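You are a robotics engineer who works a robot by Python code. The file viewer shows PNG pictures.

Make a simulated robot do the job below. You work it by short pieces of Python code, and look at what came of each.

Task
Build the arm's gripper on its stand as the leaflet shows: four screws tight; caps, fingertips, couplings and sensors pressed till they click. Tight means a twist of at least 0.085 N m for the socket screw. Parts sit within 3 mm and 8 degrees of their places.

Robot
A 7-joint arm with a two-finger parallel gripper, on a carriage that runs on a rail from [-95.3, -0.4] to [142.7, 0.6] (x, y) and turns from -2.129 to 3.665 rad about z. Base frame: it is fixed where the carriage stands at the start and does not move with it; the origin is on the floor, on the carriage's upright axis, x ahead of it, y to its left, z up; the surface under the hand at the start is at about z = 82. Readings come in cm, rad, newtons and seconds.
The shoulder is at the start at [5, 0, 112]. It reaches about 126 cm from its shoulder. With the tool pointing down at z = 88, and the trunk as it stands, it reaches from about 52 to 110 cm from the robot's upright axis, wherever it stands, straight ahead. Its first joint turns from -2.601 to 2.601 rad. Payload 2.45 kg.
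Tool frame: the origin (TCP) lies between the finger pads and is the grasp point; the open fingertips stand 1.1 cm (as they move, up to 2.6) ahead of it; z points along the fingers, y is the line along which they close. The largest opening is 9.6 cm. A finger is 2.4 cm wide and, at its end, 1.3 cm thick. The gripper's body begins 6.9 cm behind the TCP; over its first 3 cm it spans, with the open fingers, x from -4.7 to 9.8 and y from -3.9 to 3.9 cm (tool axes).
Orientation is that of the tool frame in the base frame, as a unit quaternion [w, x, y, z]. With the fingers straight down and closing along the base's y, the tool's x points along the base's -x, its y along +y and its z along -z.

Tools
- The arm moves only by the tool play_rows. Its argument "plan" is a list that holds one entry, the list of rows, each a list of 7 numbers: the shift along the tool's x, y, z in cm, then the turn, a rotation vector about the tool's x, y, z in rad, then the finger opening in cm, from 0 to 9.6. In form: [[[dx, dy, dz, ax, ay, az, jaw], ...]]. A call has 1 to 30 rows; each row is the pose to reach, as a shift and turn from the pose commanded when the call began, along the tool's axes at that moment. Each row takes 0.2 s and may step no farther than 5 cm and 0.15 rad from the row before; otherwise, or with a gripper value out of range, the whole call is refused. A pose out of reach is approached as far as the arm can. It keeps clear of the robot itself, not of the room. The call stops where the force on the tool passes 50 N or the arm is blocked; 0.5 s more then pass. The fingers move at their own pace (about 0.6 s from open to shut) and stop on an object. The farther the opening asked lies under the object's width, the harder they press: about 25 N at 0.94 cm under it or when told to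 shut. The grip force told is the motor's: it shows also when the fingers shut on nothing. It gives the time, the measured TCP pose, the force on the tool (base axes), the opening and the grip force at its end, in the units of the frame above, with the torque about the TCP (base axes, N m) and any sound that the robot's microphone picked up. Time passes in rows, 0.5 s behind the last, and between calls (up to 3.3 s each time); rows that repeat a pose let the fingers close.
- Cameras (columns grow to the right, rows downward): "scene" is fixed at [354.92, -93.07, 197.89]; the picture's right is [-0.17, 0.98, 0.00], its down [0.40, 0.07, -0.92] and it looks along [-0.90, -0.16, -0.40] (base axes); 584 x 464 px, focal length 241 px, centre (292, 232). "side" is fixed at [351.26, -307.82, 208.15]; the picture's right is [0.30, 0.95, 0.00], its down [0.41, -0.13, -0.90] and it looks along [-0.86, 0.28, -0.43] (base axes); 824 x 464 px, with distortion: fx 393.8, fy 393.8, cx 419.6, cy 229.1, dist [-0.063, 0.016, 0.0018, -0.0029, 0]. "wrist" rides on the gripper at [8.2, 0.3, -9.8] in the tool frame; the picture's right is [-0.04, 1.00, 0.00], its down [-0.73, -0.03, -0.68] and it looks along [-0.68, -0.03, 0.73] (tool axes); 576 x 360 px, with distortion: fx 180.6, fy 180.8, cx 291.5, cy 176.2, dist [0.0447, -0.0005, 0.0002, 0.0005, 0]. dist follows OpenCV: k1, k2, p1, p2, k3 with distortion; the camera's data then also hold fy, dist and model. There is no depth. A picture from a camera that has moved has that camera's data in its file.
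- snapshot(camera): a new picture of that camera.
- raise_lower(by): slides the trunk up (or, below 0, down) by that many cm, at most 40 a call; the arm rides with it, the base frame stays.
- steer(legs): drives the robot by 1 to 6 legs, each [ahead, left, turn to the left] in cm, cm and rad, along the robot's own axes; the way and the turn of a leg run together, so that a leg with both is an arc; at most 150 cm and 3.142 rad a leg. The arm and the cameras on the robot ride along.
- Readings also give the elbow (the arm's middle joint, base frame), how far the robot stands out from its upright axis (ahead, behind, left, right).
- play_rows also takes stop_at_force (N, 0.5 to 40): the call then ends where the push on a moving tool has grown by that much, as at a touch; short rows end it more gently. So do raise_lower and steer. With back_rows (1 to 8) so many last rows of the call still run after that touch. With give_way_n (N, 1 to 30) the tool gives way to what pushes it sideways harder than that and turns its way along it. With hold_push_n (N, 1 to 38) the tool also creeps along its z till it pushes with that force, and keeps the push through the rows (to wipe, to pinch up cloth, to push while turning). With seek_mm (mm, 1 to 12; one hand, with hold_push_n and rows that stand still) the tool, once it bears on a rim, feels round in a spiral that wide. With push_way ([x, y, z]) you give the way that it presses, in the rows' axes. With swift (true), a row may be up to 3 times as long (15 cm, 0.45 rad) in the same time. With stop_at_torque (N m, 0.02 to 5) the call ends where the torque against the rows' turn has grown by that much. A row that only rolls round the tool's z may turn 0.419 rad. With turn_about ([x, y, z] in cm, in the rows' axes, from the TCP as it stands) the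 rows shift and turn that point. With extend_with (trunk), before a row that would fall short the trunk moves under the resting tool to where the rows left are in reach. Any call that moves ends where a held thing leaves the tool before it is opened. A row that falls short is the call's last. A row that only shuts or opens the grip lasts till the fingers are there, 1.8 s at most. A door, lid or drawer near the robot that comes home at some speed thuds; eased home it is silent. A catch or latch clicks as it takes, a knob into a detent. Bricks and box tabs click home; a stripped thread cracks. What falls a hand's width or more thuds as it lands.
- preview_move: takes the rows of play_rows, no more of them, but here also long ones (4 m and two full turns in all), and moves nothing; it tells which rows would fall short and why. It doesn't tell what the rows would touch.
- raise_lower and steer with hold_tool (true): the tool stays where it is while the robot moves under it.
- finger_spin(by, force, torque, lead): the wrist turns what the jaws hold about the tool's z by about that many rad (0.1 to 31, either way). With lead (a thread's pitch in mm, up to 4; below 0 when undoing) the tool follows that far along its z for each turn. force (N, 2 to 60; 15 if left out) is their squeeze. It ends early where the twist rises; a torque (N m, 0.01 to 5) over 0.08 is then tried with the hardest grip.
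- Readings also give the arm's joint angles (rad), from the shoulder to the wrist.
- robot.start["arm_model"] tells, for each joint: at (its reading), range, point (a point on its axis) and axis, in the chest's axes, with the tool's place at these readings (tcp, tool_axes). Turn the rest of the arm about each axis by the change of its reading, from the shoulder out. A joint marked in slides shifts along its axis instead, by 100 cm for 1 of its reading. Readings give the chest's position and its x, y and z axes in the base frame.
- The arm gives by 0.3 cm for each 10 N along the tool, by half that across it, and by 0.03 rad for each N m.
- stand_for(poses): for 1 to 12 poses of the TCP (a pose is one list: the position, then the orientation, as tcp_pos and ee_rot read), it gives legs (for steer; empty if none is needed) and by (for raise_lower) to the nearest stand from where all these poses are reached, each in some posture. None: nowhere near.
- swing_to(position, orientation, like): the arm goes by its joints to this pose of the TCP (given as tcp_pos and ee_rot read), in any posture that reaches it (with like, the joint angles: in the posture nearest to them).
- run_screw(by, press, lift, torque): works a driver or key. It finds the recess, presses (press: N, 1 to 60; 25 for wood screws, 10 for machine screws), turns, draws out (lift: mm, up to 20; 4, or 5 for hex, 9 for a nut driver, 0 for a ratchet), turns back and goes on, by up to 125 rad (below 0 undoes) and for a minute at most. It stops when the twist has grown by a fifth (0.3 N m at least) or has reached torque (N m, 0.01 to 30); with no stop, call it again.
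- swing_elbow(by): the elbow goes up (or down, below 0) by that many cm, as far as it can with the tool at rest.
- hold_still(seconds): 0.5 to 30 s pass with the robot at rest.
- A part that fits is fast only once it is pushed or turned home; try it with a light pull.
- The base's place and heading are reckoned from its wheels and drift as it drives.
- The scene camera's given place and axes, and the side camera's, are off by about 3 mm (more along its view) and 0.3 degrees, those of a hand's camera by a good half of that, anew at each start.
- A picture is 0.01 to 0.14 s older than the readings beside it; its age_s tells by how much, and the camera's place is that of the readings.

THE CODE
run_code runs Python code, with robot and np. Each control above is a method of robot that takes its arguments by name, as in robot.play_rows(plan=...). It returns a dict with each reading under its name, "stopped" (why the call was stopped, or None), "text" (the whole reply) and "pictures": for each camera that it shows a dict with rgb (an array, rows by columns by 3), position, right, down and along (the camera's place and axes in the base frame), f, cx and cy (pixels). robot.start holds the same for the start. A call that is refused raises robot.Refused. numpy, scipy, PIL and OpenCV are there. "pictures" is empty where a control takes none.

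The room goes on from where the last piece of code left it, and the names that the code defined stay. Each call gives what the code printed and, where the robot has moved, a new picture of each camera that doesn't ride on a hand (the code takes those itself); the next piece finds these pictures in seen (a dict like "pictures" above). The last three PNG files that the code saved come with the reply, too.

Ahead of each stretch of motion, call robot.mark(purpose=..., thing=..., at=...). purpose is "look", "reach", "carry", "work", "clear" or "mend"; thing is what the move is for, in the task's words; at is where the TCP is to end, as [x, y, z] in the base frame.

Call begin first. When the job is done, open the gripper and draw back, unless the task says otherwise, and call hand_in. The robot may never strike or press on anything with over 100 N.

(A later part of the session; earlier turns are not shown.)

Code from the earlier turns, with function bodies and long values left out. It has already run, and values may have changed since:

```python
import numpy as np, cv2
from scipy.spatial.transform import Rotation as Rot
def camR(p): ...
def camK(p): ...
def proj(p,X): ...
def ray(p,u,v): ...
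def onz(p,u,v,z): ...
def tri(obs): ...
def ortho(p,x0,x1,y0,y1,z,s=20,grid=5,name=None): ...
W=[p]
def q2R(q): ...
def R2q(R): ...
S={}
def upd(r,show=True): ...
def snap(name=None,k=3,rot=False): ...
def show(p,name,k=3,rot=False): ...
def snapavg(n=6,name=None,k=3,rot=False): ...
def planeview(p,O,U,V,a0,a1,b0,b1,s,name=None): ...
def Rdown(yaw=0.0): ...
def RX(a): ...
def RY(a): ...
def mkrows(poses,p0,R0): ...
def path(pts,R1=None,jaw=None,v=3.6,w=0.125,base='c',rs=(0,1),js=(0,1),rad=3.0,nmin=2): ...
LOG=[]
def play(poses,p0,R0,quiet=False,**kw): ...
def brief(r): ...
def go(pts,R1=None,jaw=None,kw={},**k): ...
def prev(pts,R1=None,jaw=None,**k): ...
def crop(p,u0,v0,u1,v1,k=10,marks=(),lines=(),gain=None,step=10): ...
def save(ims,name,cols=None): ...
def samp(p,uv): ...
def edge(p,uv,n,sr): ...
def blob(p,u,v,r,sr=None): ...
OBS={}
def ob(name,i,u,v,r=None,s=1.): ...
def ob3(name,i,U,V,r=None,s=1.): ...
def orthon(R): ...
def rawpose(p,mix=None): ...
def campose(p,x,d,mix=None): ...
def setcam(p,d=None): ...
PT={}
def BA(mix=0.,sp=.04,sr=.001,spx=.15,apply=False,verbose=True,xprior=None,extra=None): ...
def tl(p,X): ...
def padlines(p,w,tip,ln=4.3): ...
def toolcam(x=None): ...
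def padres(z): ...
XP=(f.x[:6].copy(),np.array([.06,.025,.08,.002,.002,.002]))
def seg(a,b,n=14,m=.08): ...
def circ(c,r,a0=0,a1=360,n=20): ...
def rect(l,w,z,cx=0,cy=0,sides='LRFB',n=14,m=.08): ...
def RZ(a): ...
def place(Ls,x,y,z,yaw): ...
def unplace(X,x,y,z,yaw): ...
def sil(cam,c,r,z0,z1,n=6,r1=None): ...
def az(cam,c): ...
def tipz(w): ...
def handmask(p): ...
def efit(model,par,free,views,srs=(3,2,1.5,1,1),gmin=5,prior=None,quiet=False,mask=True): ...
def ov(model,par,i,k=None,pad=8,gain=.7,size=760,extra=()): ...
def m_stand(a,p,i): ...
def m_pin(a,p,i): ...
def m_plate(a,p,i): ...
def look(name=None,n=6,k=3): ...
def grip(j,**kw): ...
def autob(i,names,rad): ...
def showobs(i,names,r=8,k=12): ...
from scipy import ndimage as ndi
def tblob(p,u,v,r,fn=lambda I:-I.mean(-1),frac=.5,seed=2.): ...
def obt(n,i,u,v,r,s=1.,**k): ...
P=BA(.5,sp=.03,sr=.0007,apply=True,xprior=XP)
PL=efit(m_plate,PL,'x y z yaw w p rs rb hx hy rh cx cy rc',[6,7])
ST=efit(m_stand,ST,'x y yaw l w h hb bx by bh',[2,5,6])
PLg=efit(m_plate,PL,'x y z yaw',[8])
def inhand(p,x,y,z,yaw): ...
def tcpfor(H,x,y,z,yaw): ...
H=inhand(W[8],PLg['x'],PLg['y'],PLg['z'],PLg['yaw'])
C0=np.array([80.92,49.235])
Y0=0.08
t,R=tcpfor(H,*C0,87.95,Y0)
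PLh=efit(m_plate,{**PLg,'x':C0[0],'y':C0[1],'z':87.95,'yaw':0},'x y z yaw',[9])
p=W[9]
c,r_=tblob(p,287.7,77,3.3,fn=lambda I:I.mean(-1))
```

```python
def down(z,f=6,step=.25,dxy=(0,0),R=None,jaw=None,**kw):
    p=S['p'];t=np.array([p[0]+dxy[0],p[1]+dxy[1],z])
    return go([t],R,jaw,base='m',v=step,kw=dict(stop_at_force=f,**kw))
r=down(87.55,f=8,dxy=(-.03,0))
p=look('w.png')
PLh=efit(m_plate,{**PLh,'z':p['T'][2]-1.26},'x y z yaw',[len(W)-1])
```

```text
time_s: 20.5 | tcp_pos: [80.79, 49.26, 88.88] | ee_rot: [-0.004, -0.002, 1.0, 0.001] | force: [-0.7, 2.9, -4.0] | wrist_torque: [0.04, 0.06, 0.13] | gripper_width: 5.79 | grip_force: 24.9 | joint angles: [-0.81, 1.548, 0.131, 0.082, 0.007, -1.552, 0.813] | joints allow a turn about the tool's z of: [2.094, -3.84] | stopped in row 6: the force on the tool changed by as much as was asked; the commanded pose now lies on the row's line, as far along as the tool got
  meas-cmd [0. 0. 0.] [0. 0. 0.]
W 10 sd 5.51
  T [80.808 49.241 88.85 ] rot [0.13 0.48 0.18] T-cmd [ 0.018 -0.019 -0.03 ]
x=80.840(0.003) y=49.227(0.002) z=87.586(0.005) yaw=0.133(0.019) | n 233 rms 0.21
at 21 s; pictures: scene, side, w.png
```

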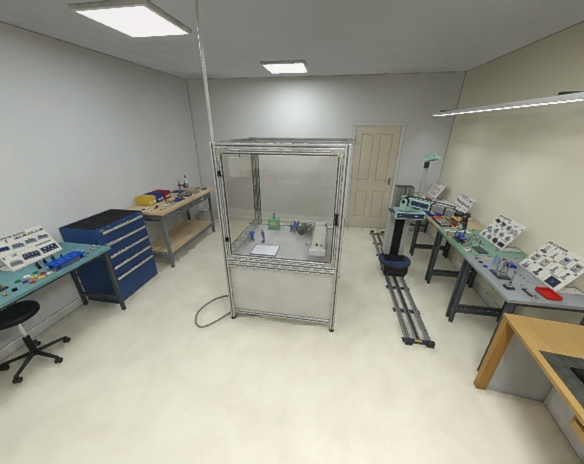

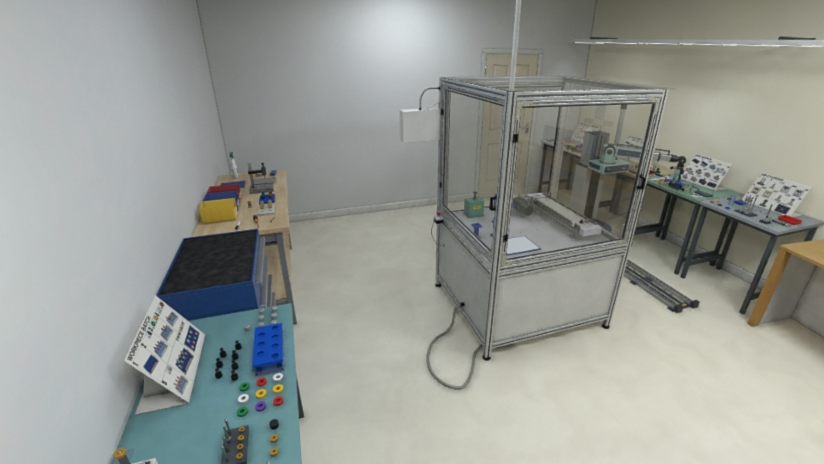

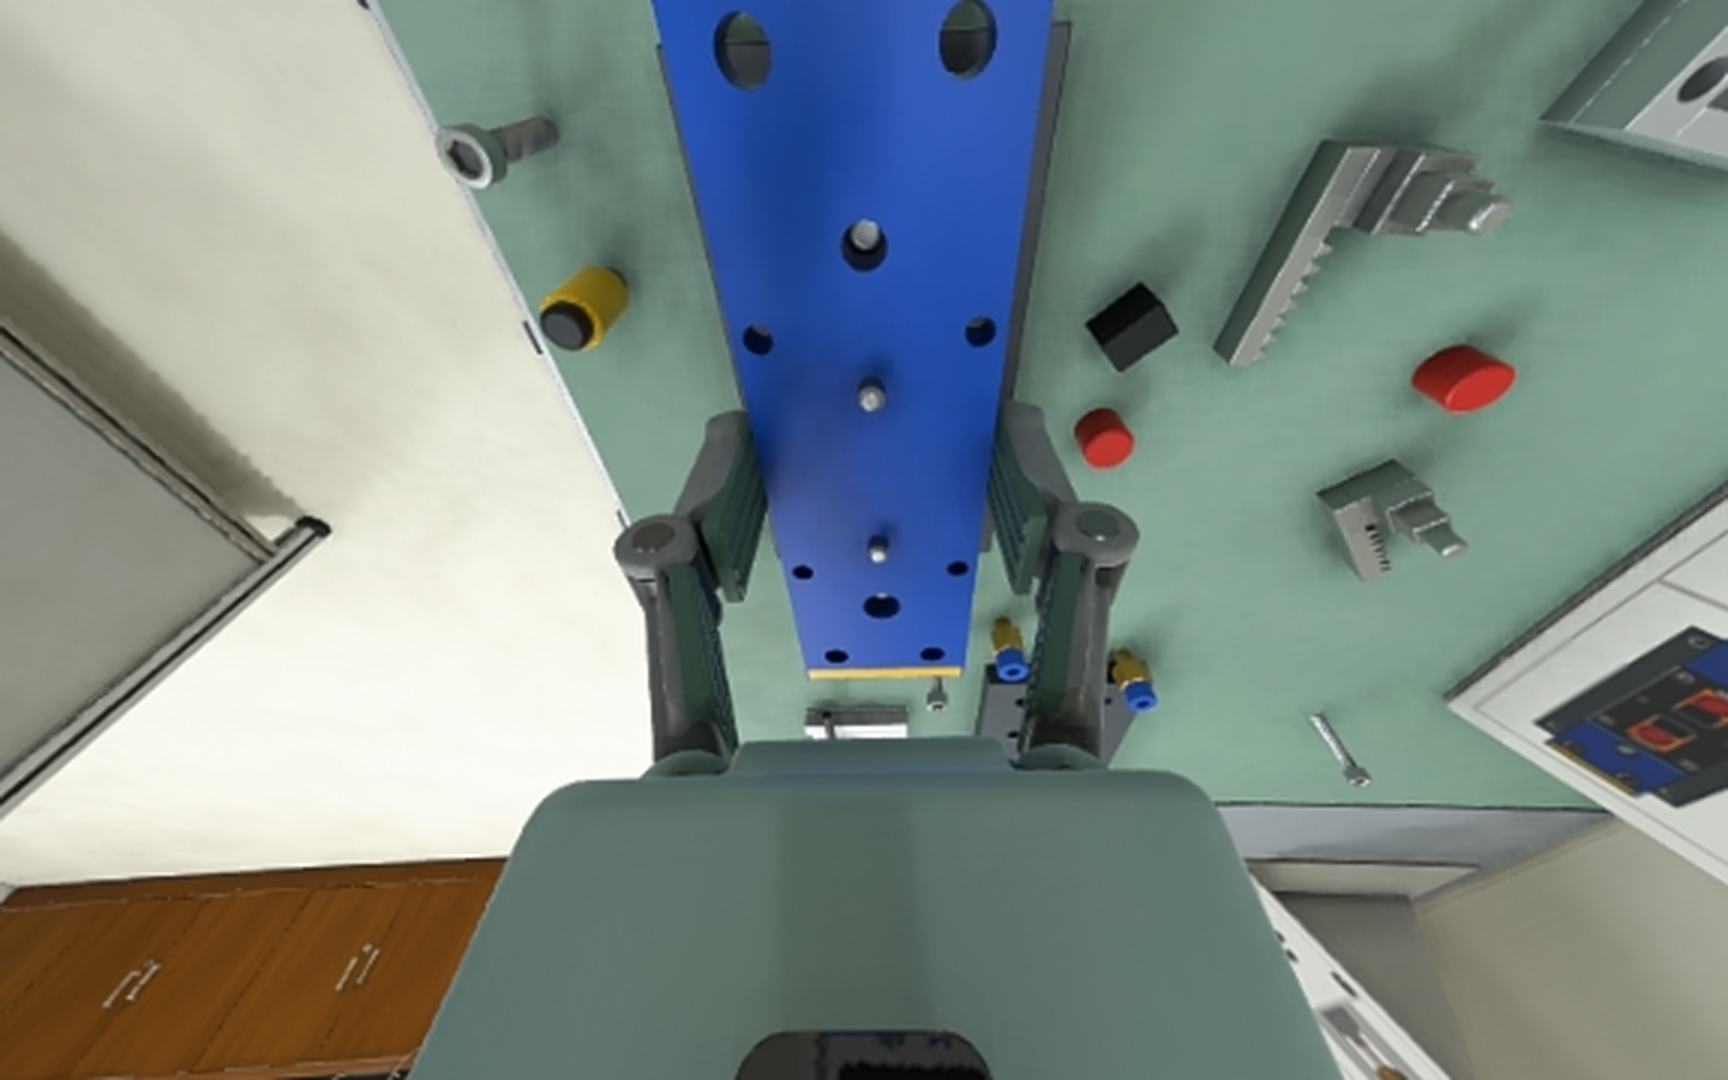

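```python
p=W[10]
def holes(p,A,zs):
    out=[]
    for sx,r in((-1,.425),(1,.575)):
        out+=[proj(p,L) for L in place([circ([sx*5.27,0,z],r,n=40) for z in zs],A['x'],A['y'],A['z'],A['yaw'])]
    return out
save([crop(p,277,70,300,93,30,marks=[proj(p,PT['pin1'])],lines=holes(p,PLh,(0,-.9)),gain=.7),crop(p,282,190,305,213,30,marks=[proj(p,PT['pin2'])],lines=holes(p,PLh,(0,)),gain=.6)],'a.png')
save([crop(W[2],195,15,225,50,22,gain=.6),crop(W[0],205,110,235,145,22,gain=.6)],'b.png')
```

```text
at 21 s; pictures: a.png, b.png
```

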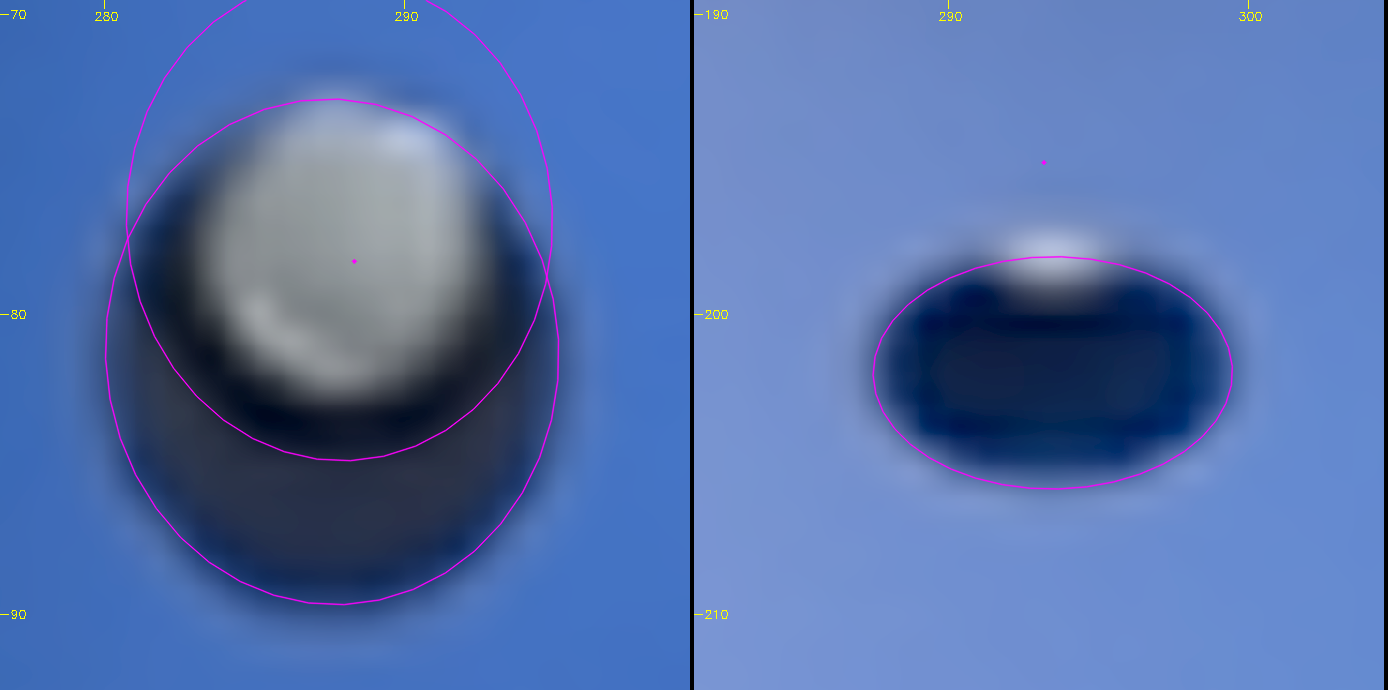

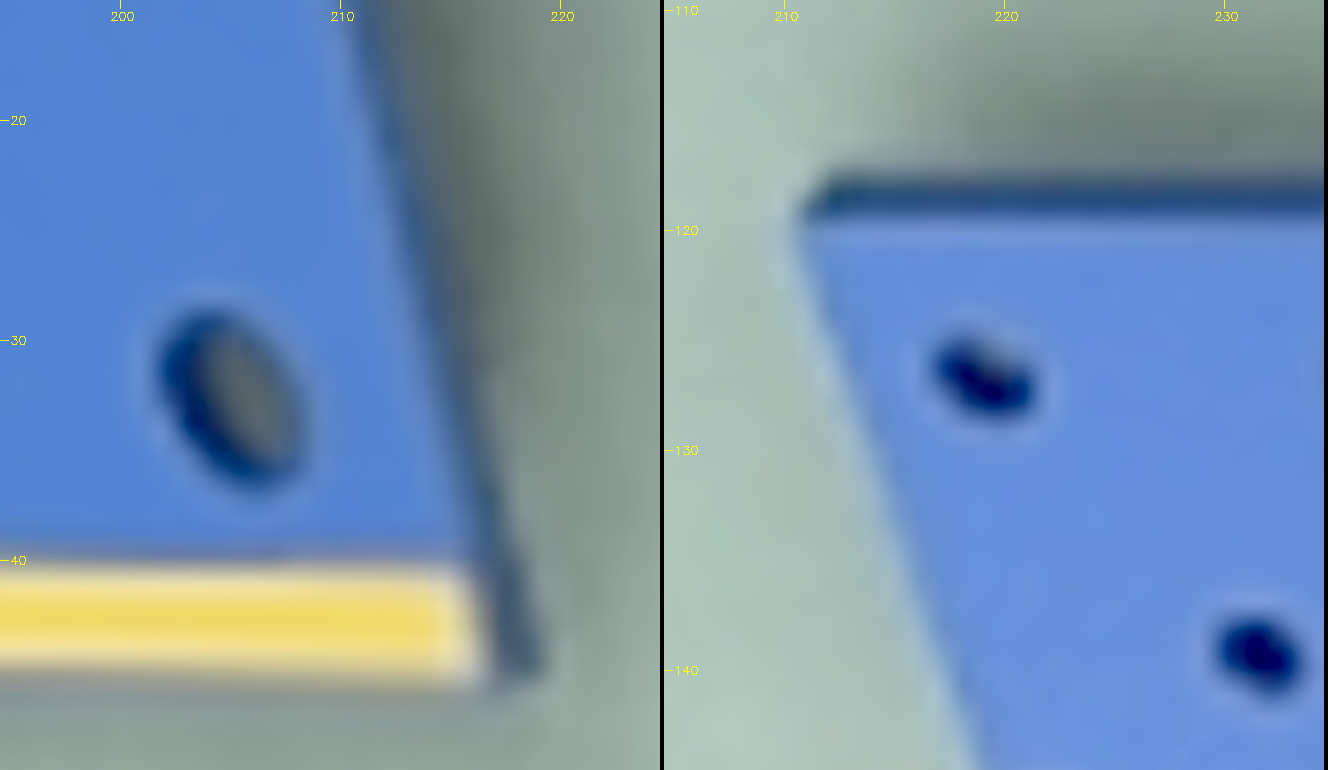

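```python
def play(poses,p0,R0,quiet=False,**kw):
    for i in range(0,len(poses),30):
        ch=poses[i:i+30]; rows=mkrows(ch,p0,R0)
        r=robot.play_rows(plan=[rows],**kw); upd(r,False)
        last=np.array(rows[-1]); A=np.r_[np.zeros((1,7)),rows]
        if r['stopped']:
            t=np.linspace(0,len(rows),40*len(rows)+1); B=np.stack([np.interp(t,np.arange(len(A)),A[:,k]) for k in range(6)],1)
            m=np.r_[S['cR'].T@(S['p']-S['cp']),Rot.from_matrix(S['cR'].T@S['R']).as_rotvec()]
            last[:6]=B[np.argmin((((B-m)*[1,1,1,10,10,10])**2).sum(1))]
        S['cp']=S['cp']+S['cR']@last[:3]; S['cR']=S['cR']@Rot.from_rotvec(last[3:6]).as_matrix(); S['jaw']=last[6]
        p0,R0=ch[-1][0],ch[-1][1]
        if 'hold_push_n' in kw or 'give_way_n' in kw:
            if 'seek_mm' in kw or 'give_way_n' in kw: S['cp']=S['p'].copy()
            S['cp'][2]=S['p'][2]-.03*kw.get('hold_push_n',0)
        if r['stopped']: break
    LOG.append((S['cp'].copy(),S['cR'].copy(),S['p'].copy(),S['R'].copy(),r))
    if not quiet: brief(r)
    return r
def push(f,n=6,**kw):
    return play([(S['cp'],S['cR'],S['jaw'])]*n,S['cp'],S['cR'],hold_push_n=f,**kw)
S['cp']=np.array([80.865,49.254,88.87]);S['cR']=R.copy()
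robot.mark(purpose="work",thing="blue base plate",at=[80.9,49.25,87.9])
r=push(12,8)
p=look('w.png')
PLh=efit(m_plate,{**PLh,'z':p['T'][2]-1.26,'x':p['T'][0]+.03,'y':p['T'][1]-.02},'x y z yaw',[len(W)-1])
```

```text
time_s: 22.3 | tcp_pos: [80.82, 49.27, 87.94] | ee_rot: [-0.001, -0.001, 1.0, 0.0] | force: [-0.7, 3.6, 9.9] | mean force: [-0.17, 3.89, 4.33] | wrist_torque: [0.0, 0.0, 0.14] | gripper_width: 5.79 | grip_force: 25.2 | joint angles: [-0.812, 1.538, 0.131, 0.084, 0.003, -1.541, 0.815] | joints allow a turn about the tool's z of: [2.094, -3.84]
  meas-cmd [-0.05  0.02  0.36] [ 0.0012 -0.002  -0.0003]
W 11 sd 1.8
  T [80.843 49.284 88.028] rot [-0.02  0.22  0.14] T-cmd [-0.022  0.03   0.448]
x=80.875(0.002) y=49.266(0.002) z=86.785(0.004) yaw=0.094(0.019) | n 227 rms 0.17
at 22 s; pictures: scene, side, w.png
```

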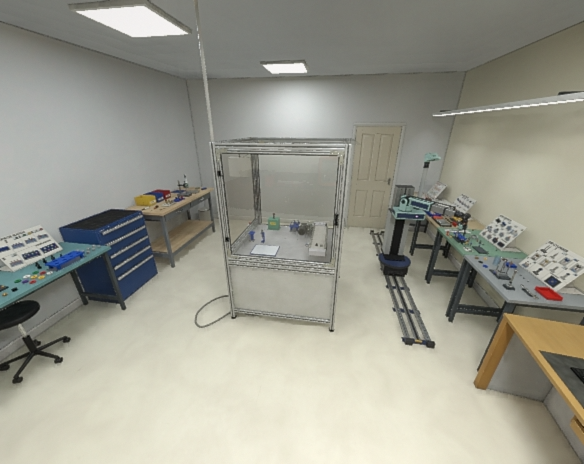

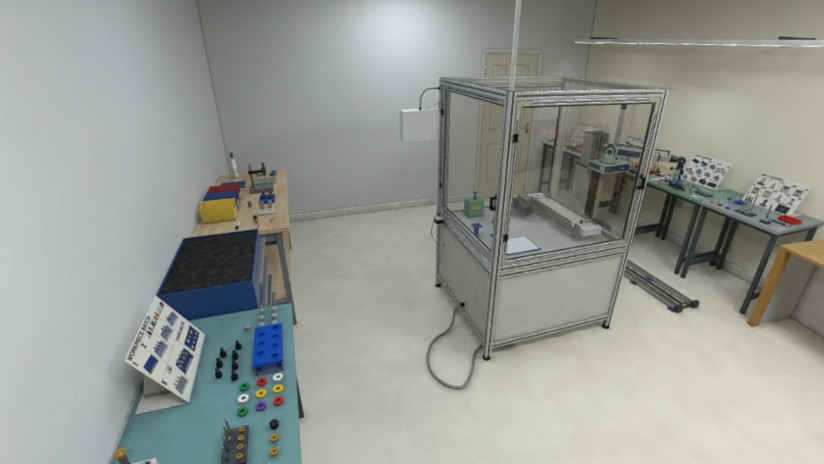

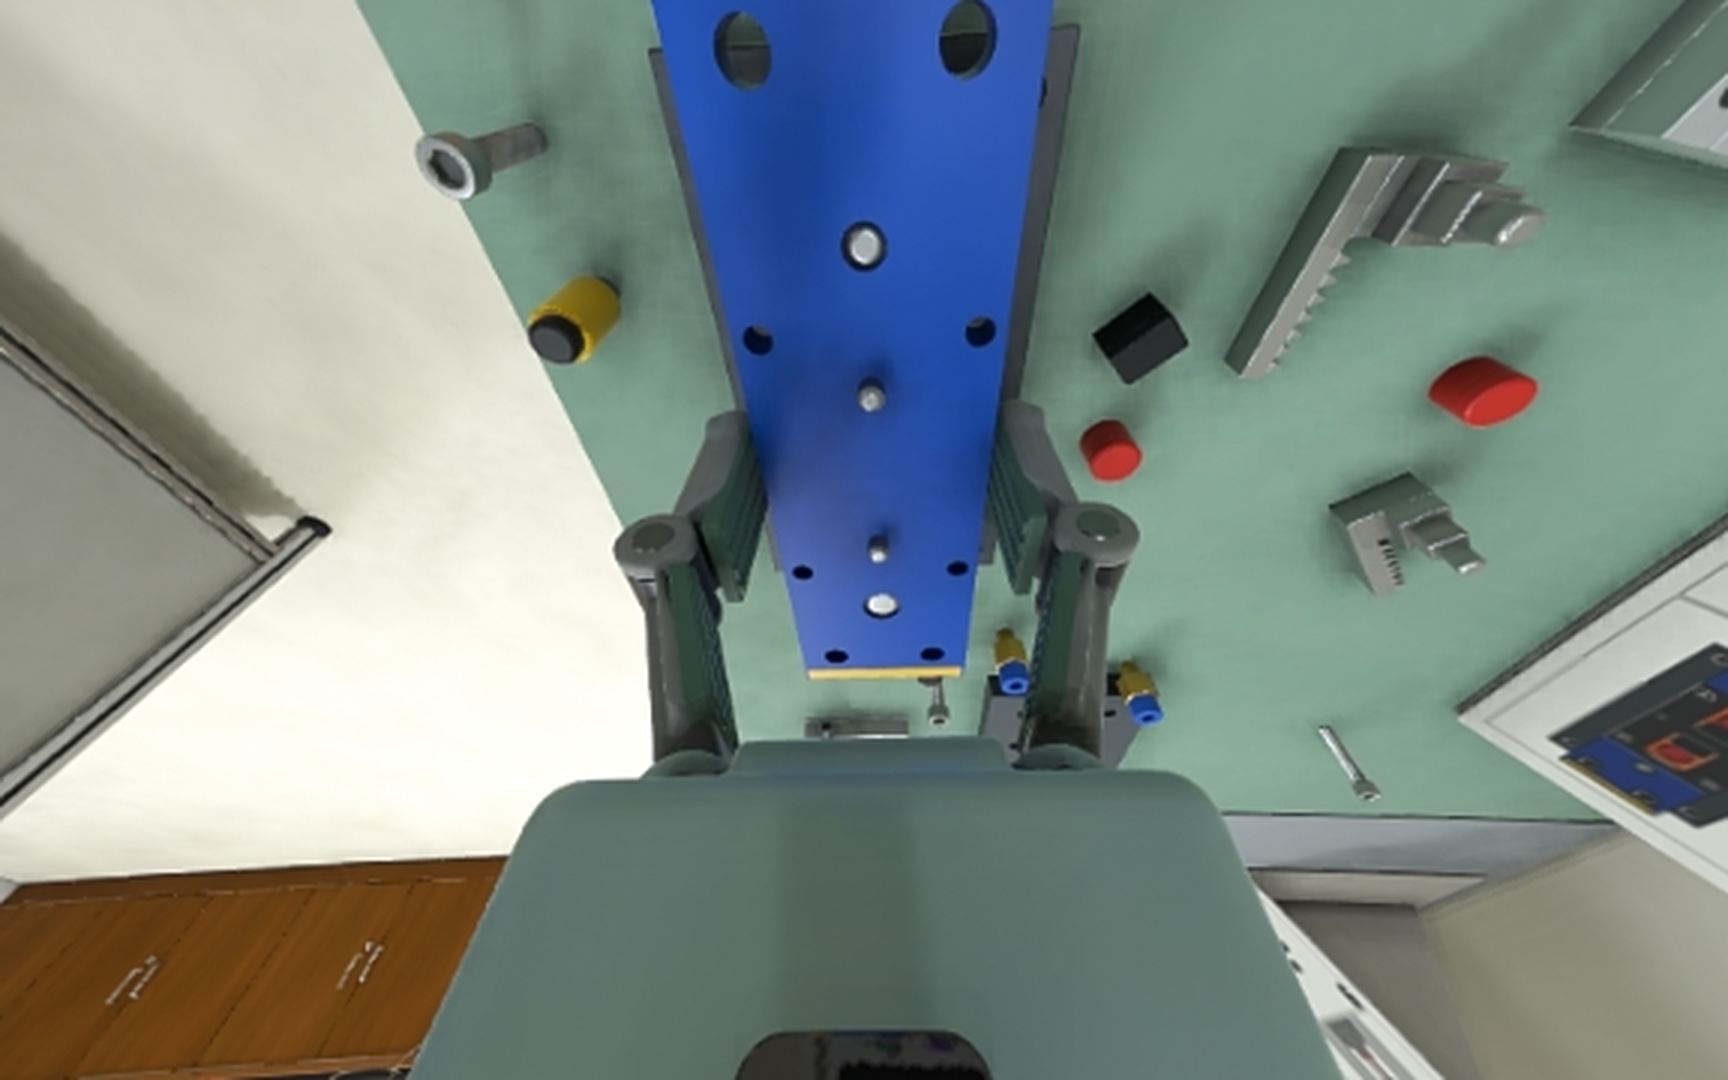

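```python
def leave(pts,R1=None,jaw=None,openj=None,unload=0.,hold=0,kw={},**k):
    p0,R0,j0=S['cp'].copy(),S['cR'].copy(),S['jaw']; pre=[]; q=p0+[0,0,unload]
    if unload: pre.append((q,R0,j0))
    pre+=[(q,R0,openj)]*(1+hold)
    S['cp']=q;S['jaw']=openj
    poses,_,_=path(pts,R1,jaw,**k); S['cp']=p0;S['jaw']=j0
    return play(pre+poses,p0,R0,**kw)
robot.mark(purpose="clear",thing="blue base plate",at=[80.9,49.3,91])
leave([[80.87,49.26,91]],openj=7.2,unload=.3)
p=look()
PLs=efit(m_plate,PLh,'x y z yaw',[len(W)-1])
robot.mark(purpose="reach",thing="housing",at=[71.85,69.23,84.6])
go([[79,53,92.5],[71.85,69.23,90.0]],Rdown(-15.2),jaw=7.6,rad=5)
p=look('w.png')
```

```text
time_s: 23.8 | tcp_pos: [80.92, 49.14, 91.01] | ee_rot: [-0.001, -0.001, 1.0, 0.0] | force: [0.2, -0.3, 0.6] | wrist_torque: [0.0, 0.0, -0.03] | gripper_width: 7.16 | grip_force: 0.1 | joint angles: [-0.81, 1.581, 0.129, 0.082, 0.003, -1.583, 0.813] | joints allow a turn about the tool's z of: [2.094, -3.84]
  meas-cmd [ 0.05 -0.12  0.01] [ 0.0012 -0.002  -0.0003]
W 12 sd 4.27
  T [80.892 49.14  90.967] rot [-0.07  0.22  0.11] T-cmd [ 0.022 -0.12  -0.033]
x=80.889(0.003) y=49.252(0.002) z=86.851(0.006) yaw=0.102(0.022) | n 234 rms 0.17
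time_s: 26.2 | tcp_pos: [71.84, 69.33, 89.97] | ee_rot: [0.001, 0.133, 0.991, 0.0] | force: [-0.6, -0.3, 0.7] | wrist_torque: [0.0, 0.01, 0.02] | gripper_width: 7.58 | grip_force: 0.0 | joint angles: [-1.075, 1.567, 0.185, 0.14, -0.002, -1.569, 1.349] | joints allow a turn about the tool's z of: [1.571, -4.363]
  meas-cmd [-0.01  0.1  -0.03] [-0.0003 -0.002  -0.0015]
W 13 sd 2.26
  T [71.849 69.31  90.016] rot [ -0.1   -0.09 -15.27] T-cmd [-0.001  0.08   0.016]
at 26 s; pictures: scene, side, w.png
```

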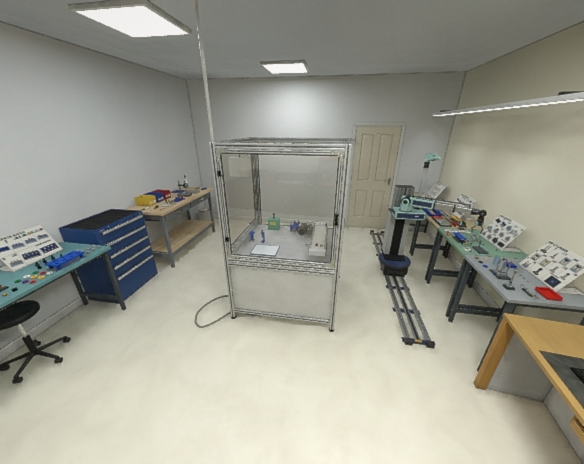

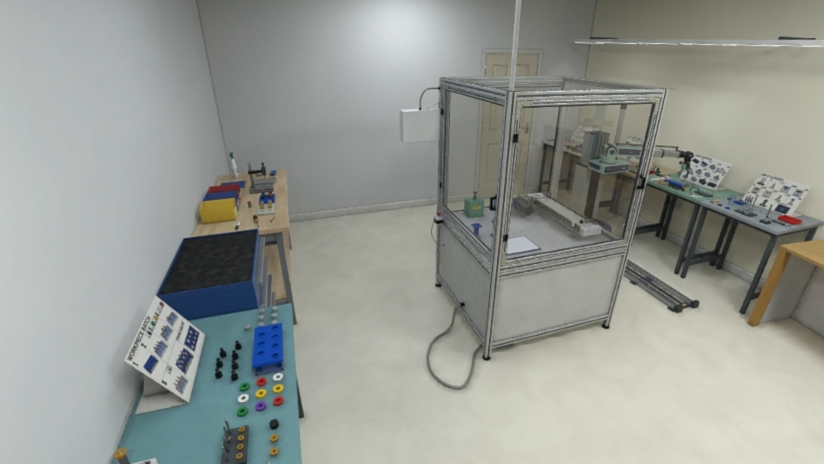

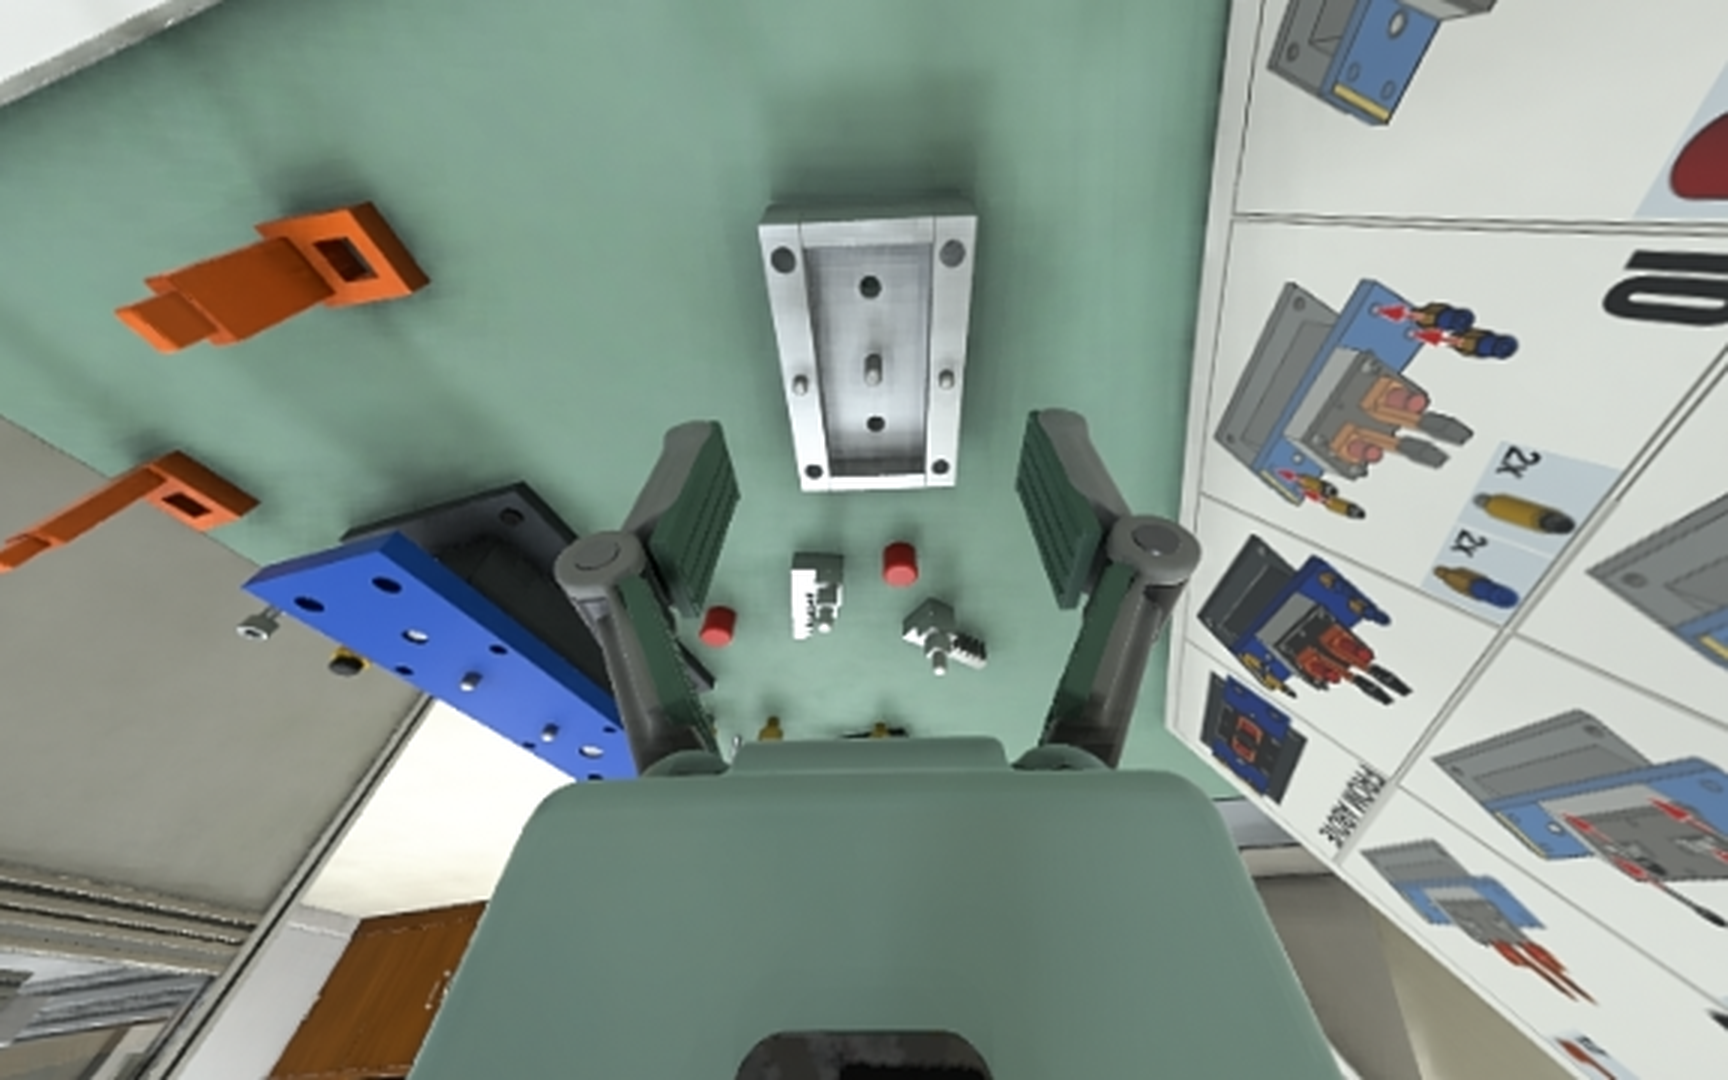

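```python
def obt3(n,i,U,V,r,**k): return obt(n,i,(U+.5)/3-.5,(V+.5)/3-.5,r/3,**k)
for nm,U,V,r in [('ho_1',783,259,13),('ho_2',952,252,13),('ho_3',813,471,8),('ho_4',940,466,8),('ho_l',870,286,11),('ho_r',875,423,9)]: ob3(nm,13,U,V,r)
PLOC=dict(mf=(-3.6,-2.34,.31),mr=(-3.6,2.34,.31),pf=(3.6,-2.34,.31),pr=(3.6,2.34,.31),yf=(8,-1.7,.4),yr=(8,1.7,.4),cf=(-8,-1.7,.4),cr=(-8,1.7,.4))
def autoP(i,keys=PLOC,A=None,pre='P_'):
    A=A or PS
    for k in keys:
        x,y,r=PLOC[k];X=place([np.array([[x,y,0.]])],A['x'],A['y'],A['z'],A['yaw'])[0][0];p=W[i];uv=proj(p,X)
        if not(8<uv[0]<568 and 8<uv[1]<352) or handmask(p)[int(uv[1]),int(uv[0])]: continue
        b=efit(lambda a,p,i:[circ([a['x'],a['y'],X[2]],a['r'],n=24)],dict(x=X[0],y=X[1],r=r),'x y r',[i],srs=(2,1.5,1,1),prior=dict(r=.03),quiet=True)
        c=proj(p,[b['x'],b['y'],X[2]]);OBS.setdefault(pre+k,{})[i]=(c,1.);print(k,(c-uv).round(2),end='; ')
    print()
PS=dict(x=80.88,y=49.26,z=86.72,yaw=.1)
autoP(11);autoP(12);autoP(13,['cf','cr','mf','mr','pr'])
save(showobs(13,OBS)+showobs(12,OBS)+showobs(11,OBS),'a.png',cols=8)
P=BA(.5,sp=.03,sr=.0007,apply=True,xprior=XP)
for n,x in P.items(): print(n,x.round(2),end='; ')
```

```text
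mf [0.27 0.93]; mr [-0.01  0.95]; pf [0.16 0.29]; pr [-0.11  0.18]; yf [0.09 0.08]; yr [ 0.06 -0.13]; cf [0.17 1.61]; cr [0.21 1.75]; 
mf [-0.08  1.29]; mr [-0.12  1.17]; pf [0.02 0.71]; pr [-0.2   0.66]; yf [-0.13  0.41]; yr [-0.13  0.29]; cf [-0.21  1.72]; cr [0.   1.62]; 
cf [-0.71  0.47]; cr [-0.61  0.45]; mf [-0.36  0.16]; mr [-0.68  0.12]; 
mix 0.5 cost 43.8 dof 85 x [ 0.2258  0.0764 -0.0538  0.0028  0.0011 -0.0008] sd [0.056  0.0247 0.08   0.0012 0.0011 0.001 ]
0 [ 0.195 -0.049 -0.003] [0.0001 0.0001 0.0015] rms 0.13 pl_yf [ 0.01 -0.4 ]
2 [-0.003 -0.022 -0.009] [-0.0002  0.0002 -0.0006] rms 0.07 pin1 [ 0.01 -0.19]
5 [0.018 0.006 0.026] [ 0.0002 -0.0001  0.0002] rms 0.05 pin1 [-0.12  0.1 ]
6 [ 0.045 -0.013  0.04 ] [-0.0002 -0.0002  0.0002] rms 0.08 pin1 [ 0.23 -0.01]
7 [-0.024  0.02  -0.044] [-0.      0.0001 -0.0002] rms 0.04 pl_b [ 0.04 -0.1 ]
11 [-0.015 -0.017  0.01 ] [-0.0001  0.      0.0001] rms 0.03 P_cr [ 0.03 -0.06]
12 [-0.03  -0.002 -0.027] [ 0. -0.  0.] rms 0.04 P_cr [-0.03  0.08]
13 [0.009 0.028 0.007] [-0.0001 -0.      0.0005] rms 0.06 P_mr [0.1  0.15]
pl_s [51.04 47.81 84.16]; pl_b [61.63 47.47 84.07]; pl_mf [52.68 45.43 84.13]; pl_mr [52.81 50.08 84.15]; pl_pf [59.85 45.2  84.1 ]; pl_pr [59.98 49.85 84.09]; pl_yf [64.31 45.68 84.04]; pl_yr [64.41 49.08 84.01]; ho_1 [67.74 67.94 83.77]; ho_2 [68.97 72.42 83.76]; ho_3 [74.69 66.03 83.73]; ho_4 [75.92 70.53 83.71]; st_1 [73.94 45.69 82.68]; st_2 [73.91 52.73 82.68]; ho_l [69.51 69.87 82.54]; ho_r [74.13 68.59 82.56]; st_4 [87.73 52.76 82.95]; rk1 [99.98 56.6  82.97]; rk2 [103.48  56.61  83.05]; rk3 [106.93  56.62  83.12]; rk4 [110.88  56.64  82.89]; rk6 [103.71  61.05  82.84]; rk8 [110.43  60.97  83.13]; pin1 [75.65 49.25 86.6 ]; pin2 [86.28 49.23 86.55]; P_mf [77.3  46.91 86.75]; P_mr [77.28 51.58 86.77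]; P_pf [84.54 46.92 86.69]; P_pr [84.55 51.6  86.65]; P_yf [88.89 47.57 86.72]; P_yr [88.91 50.98 86.68]; P_cf [72.9  47.53 86.79]; P_cr [72.89 50.94 86.78];
at 26 s; pictures: a.png
```

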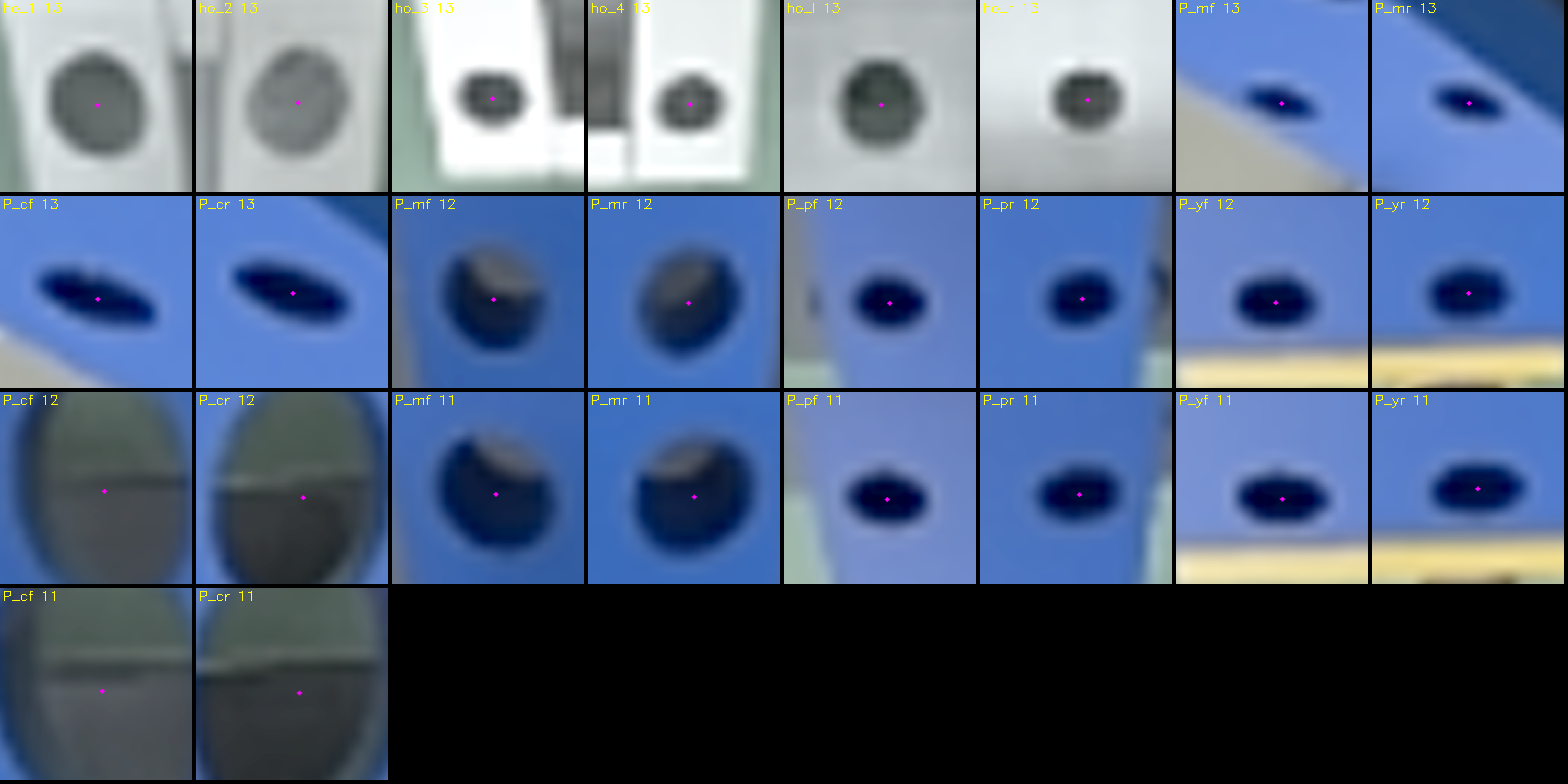

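```python
GROUPS=[lambda n:n.startswith('pl_'),lambda n:n in('ho_1','ho_2','ho_3','ho_4'),lambda n:n in('ho_l','ho_r'),lambda n:n.startswith('P_'),lambda n:n.startswith('rk'),lambda n:n.startswith('st_'),lambda n:n.startswith('pin')]
def level(x,X):
    out=[]
    for g in GROUPS:
        z=np.array([v[2] for n,v in X.items() if g(n)])
        if len(z): out.append((z-z.mean())/.01)
    return np.concatenate(out)
P=BA(.5,sp=.03,sr=.0007,apply=True,xprior=XP,extra=level)
for n,x in P.items(): print(n,x.round(2),end='; ')
print()
def m_hous(a,p,i):
    L=rect(a['l'],a['w'],0)+rect(a['cl'],a['cw'],0)+[circ([sx*a['hx'],sy*a['hy'],0],a['rh']) for sx in(-1,1) for sy in(-1,1)]
    if a.get('floor',1): L+=[circ([sx*a['fx'],0,-a['d']],a['rf']) for sx in(-1,1)]
    return place(L,a['x'],a['y'],a['z'],a['yaw'])
HO=dict(x=71.83,y=69.23,z=83.74,yaw=-15.3,l=8.9,w=5.8,cl=7.4,cw=3.5,hx=3.6,hy=2.34,rh=.34,fx=2.4,d=1.2,rf=.3)
HO=efit(m_hous,HO,'x y z yaw l w cl cw hx hy rh fx d rf',[2,5,13])
save([ov(m_hous,HO,13,size=1000),ov(m_hous,HO,2,size=800)],'a.png')
```

```text
mix 0.5 cost 58.3 dof 118 x [ 0.2271  0.0779 -0.0539  0.0028 -0.0003 -0.0007] sd [0.056  0.0247 0.08   0.0011 0.001  0.0009]
0 [0.153 0.04  0.002] [ 0.      0.     -0.0013] rms 0.13 pl_yf [ 0.02 -0.35]
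2 [-0.014 -0.024 -0.011] [-0.0002  0.0003 -0.0004] rms 0.09 st_4 [ 0.09 -0.28]
5 [0.009 0.009 0.04 ] [ 0.0003 -0.0001  0.0003] rms 0.07 st_4 [-0.06  0.15]
6 [ 0.051 -0.016  0.029] [-0.0003 -0.0003  0.0003] rms 0.08 pin1 [ 0.28 -0.03]
7 [-0.022  0.022 -0.058] [-0.0002 -0.0001 -0.0004] rms 0.07 pl_b [ 0.01 -0.17]
11 [-0.012 -0.017  0.022] [-0.     -0.      0.0001] rms 0.03 P_mr [ 0.   -0.06]
12 [-0.03  -0.002 -0.031] [-0.      0.0001  0.0001] rms 0.04 P_cr [-0.02  0.07]
13 [0.017 0.028 0.007] [ 0.     -0.0002  0.0002] rms 0.07 ho_4 [0.02 0.19]
pl_s [51.09 47.81 84.05]; pl_b [61.66 47.47 84.05]; pl_mf [52.73 45.42 84.05]; pl_mr [52.87 50.09 84.05]; pl_pf [59.92 45.19 84.05]; pl_pr [60.05 49.85 84.05]; pl_yf [64.34 45.68 84.04]; pl_yr [64.43 49.08 84.04]; ho_1 [67.77 67.95 83.77]; ho_2 [69.   72.42 83.77]; ho_3 [74.71 66.03 83.77]; ho_4 [75.93 70.52 83.76]; st_1 [73.96 45.7  82.72]; st_2 [73.93 52.74 82.72]; ho_l [69.53 69.87 82.59]; ho_r [74.15 68.59 82.59]; st_4 [87.95 52.74 82.72]; rk1 [99.95 56.6  83.06]; rk2 [103.57  56.62  83.06]; rk3 [107.12  56.63  83.06]; rk4 [110.73  56.64  83.06]; rk6 [103.52  61.02  83.06]; rk8 [110.65  61.    83.06]; pin1 [75.67 49.25 86.63]; pin2 [86.25 49.25 86.63]; P_mf [77.31 46.92 86.79]; P_mr [77.29 51.58 86.8 ]; P_pf [84.47 46.94 86.8 ]; P_pr [84.45 51.58 86.8 ]; P_yf [88.84 47.58 86.8 ]; P_yr [88.8  50.97 86.8 ]; P_cf [72.92 47.54 86.8 ]; P_cr [72.91 50.94 86.8 ]; 
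x=71.859(0.002) y=69.232(0.002) z=83.754(0.005) yaw=-15.335(0.033) l=8.980(0.006) w=5.772(0.008) cl=7.797(0.006) cw=3.595(0.008) hx=3.594(0.003) hy=2.324(0.003) rh=0.327(0.002) fx=2.395(0.004) d=1.187(0.009) rf=0.322(0.003) | n 571 rms 0.15
at 26 s; pictures: a.png
```

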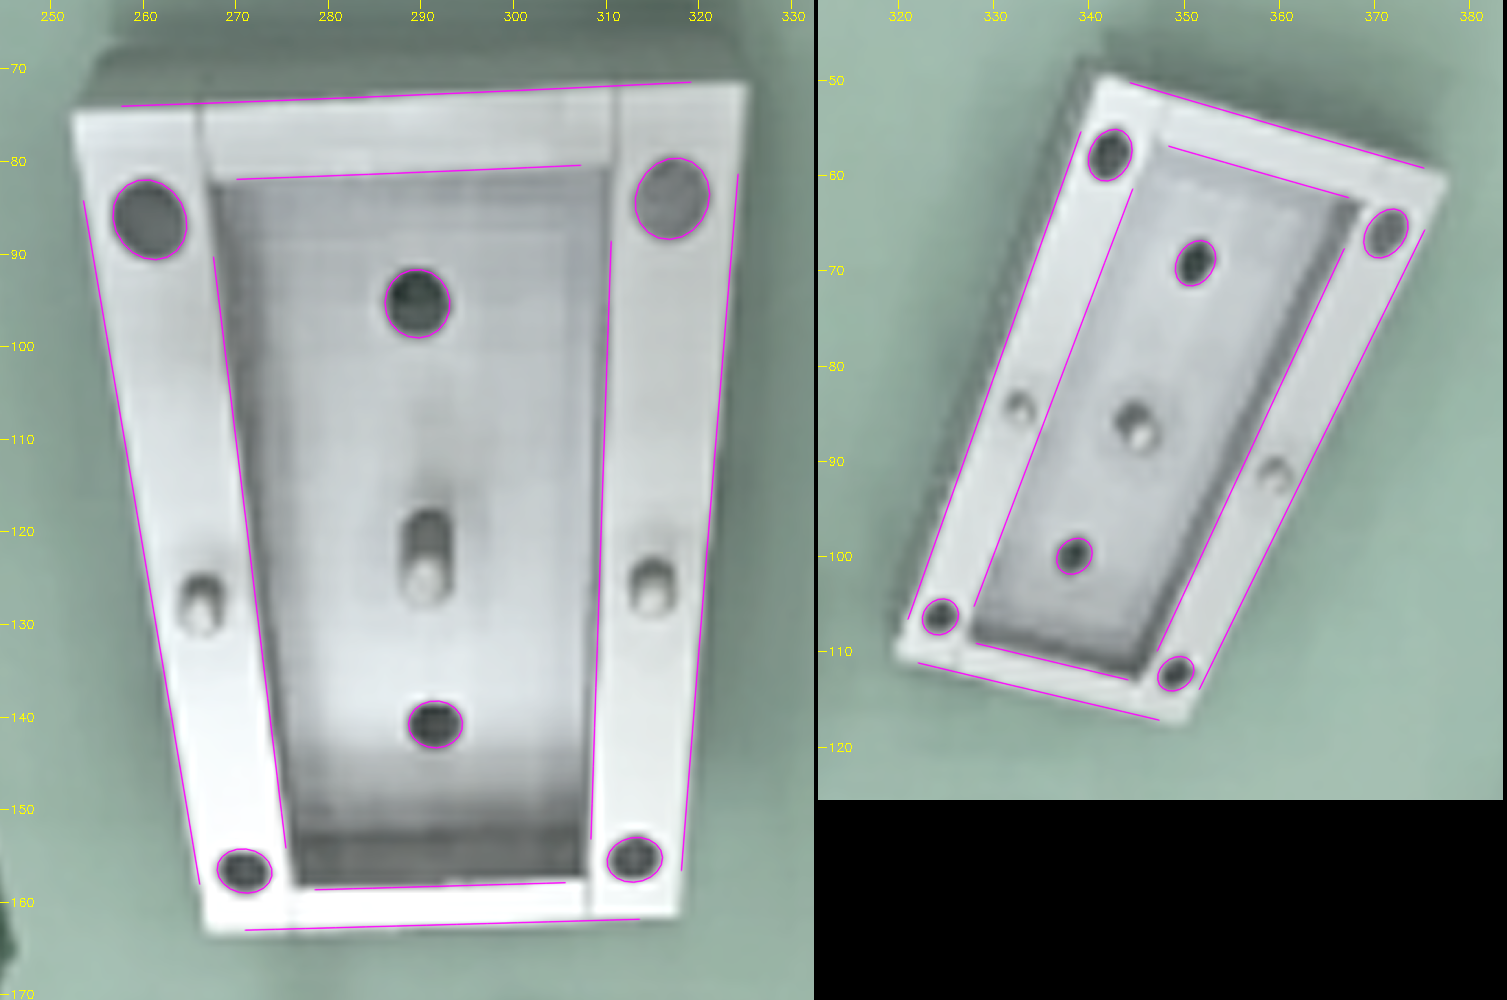

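```python
def m_hbot(a,p,i):
    L=rect(9,5.8,-a['t'],sides={2:'LF',5:'F',6:'LF',7:'LF',13:'L'}[i]); return place(L,HO['x'],HO['y'],HO['z'],HO['yaw'])
for i in (2,6,7,13): b=efit(m_hbot,dict(t=1.7),'t',[i],srs=(2,1.5,1))
robot.mark(purpose="reach",thing="housing",at=[71.86,69.23,84.8])
go([[71.86,69.23,87],[71.86,69.23,84.8]],Rdown(-15.33),jaw=7.0,base='m',v=2)
grip(4.7)
p=look('w.png')
HOg=efit(m_hous,HO,'x y z yaw',[len(W)-1]); H=inhand(p,HOg['x'],HOg['y'],HOg['z'],HOg['yaw']);print(H[0])
```

```text
t=-0.070(0.042) | n 28 rms 0.13
t=1.960(0.022) | n 12 rms 0.16
t=1.960(0.008) | n 28 rms 0.18
t=1.195(0.036) | n 13 rms 0.17
time_s: 27.5 | tcp_pos: [71.71, 69.12, 84.73] | ee_rot: [-0.001, 0.133, 0.991, 0.003] | force: [1.0, 0.5, 0.4] | wrist_torque: [0.0, -0.02, 0.04] | gripper_width: 7.06 | grip_force: 0.1 | joint angles: [-1.072, 1.499, 0.183, 0.14, 0.002, -1.496, 1.346] | joints allow a turn about the tool's z of: [1.571, -4.363]
  meas-cmd [-0.14 -0.04 -0.05] [ 0.0042 -0.0001 -0.0004]
time_s: 28.3 | tcp_pos: [71.75, 69.12, 84.74] | ee_rot: [-0.001, 0.133, 0.991, 0.004] | force: [0.1, 0.3, 1.0] | mean force: [0.04, 0.28, 0.34] | wrist_torque: [-0.06, -0.01, 0.02] | gripper_width: 5.81 | grip_force: 25.1 | joint angles: [-1.072, 1.499, 0.183, 0.14, 0.003, -1.494, 1.346] | joints allow a turn about the tool's z of: [1.571, -4.363]
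  meas-cmd [-0.1  -0.04 -0.04] [ 0.0062 -0.0003 -0.0004]
W 14 sd 1.23
  T [71.805 69.101 84.7  ] rot [  0.38   0.11 -15.29] T-cmd [-0.05  -0.06  -0.084]
x=71.794(0.004) y=69.097(0.002) z=83.786(0.006) yaw=-15.369(0.038) | n 218 rms 0.17
[ 0.00762657 -0.0123369   0.91316662]
at 28 s; pictures: scene, side, w.png
```

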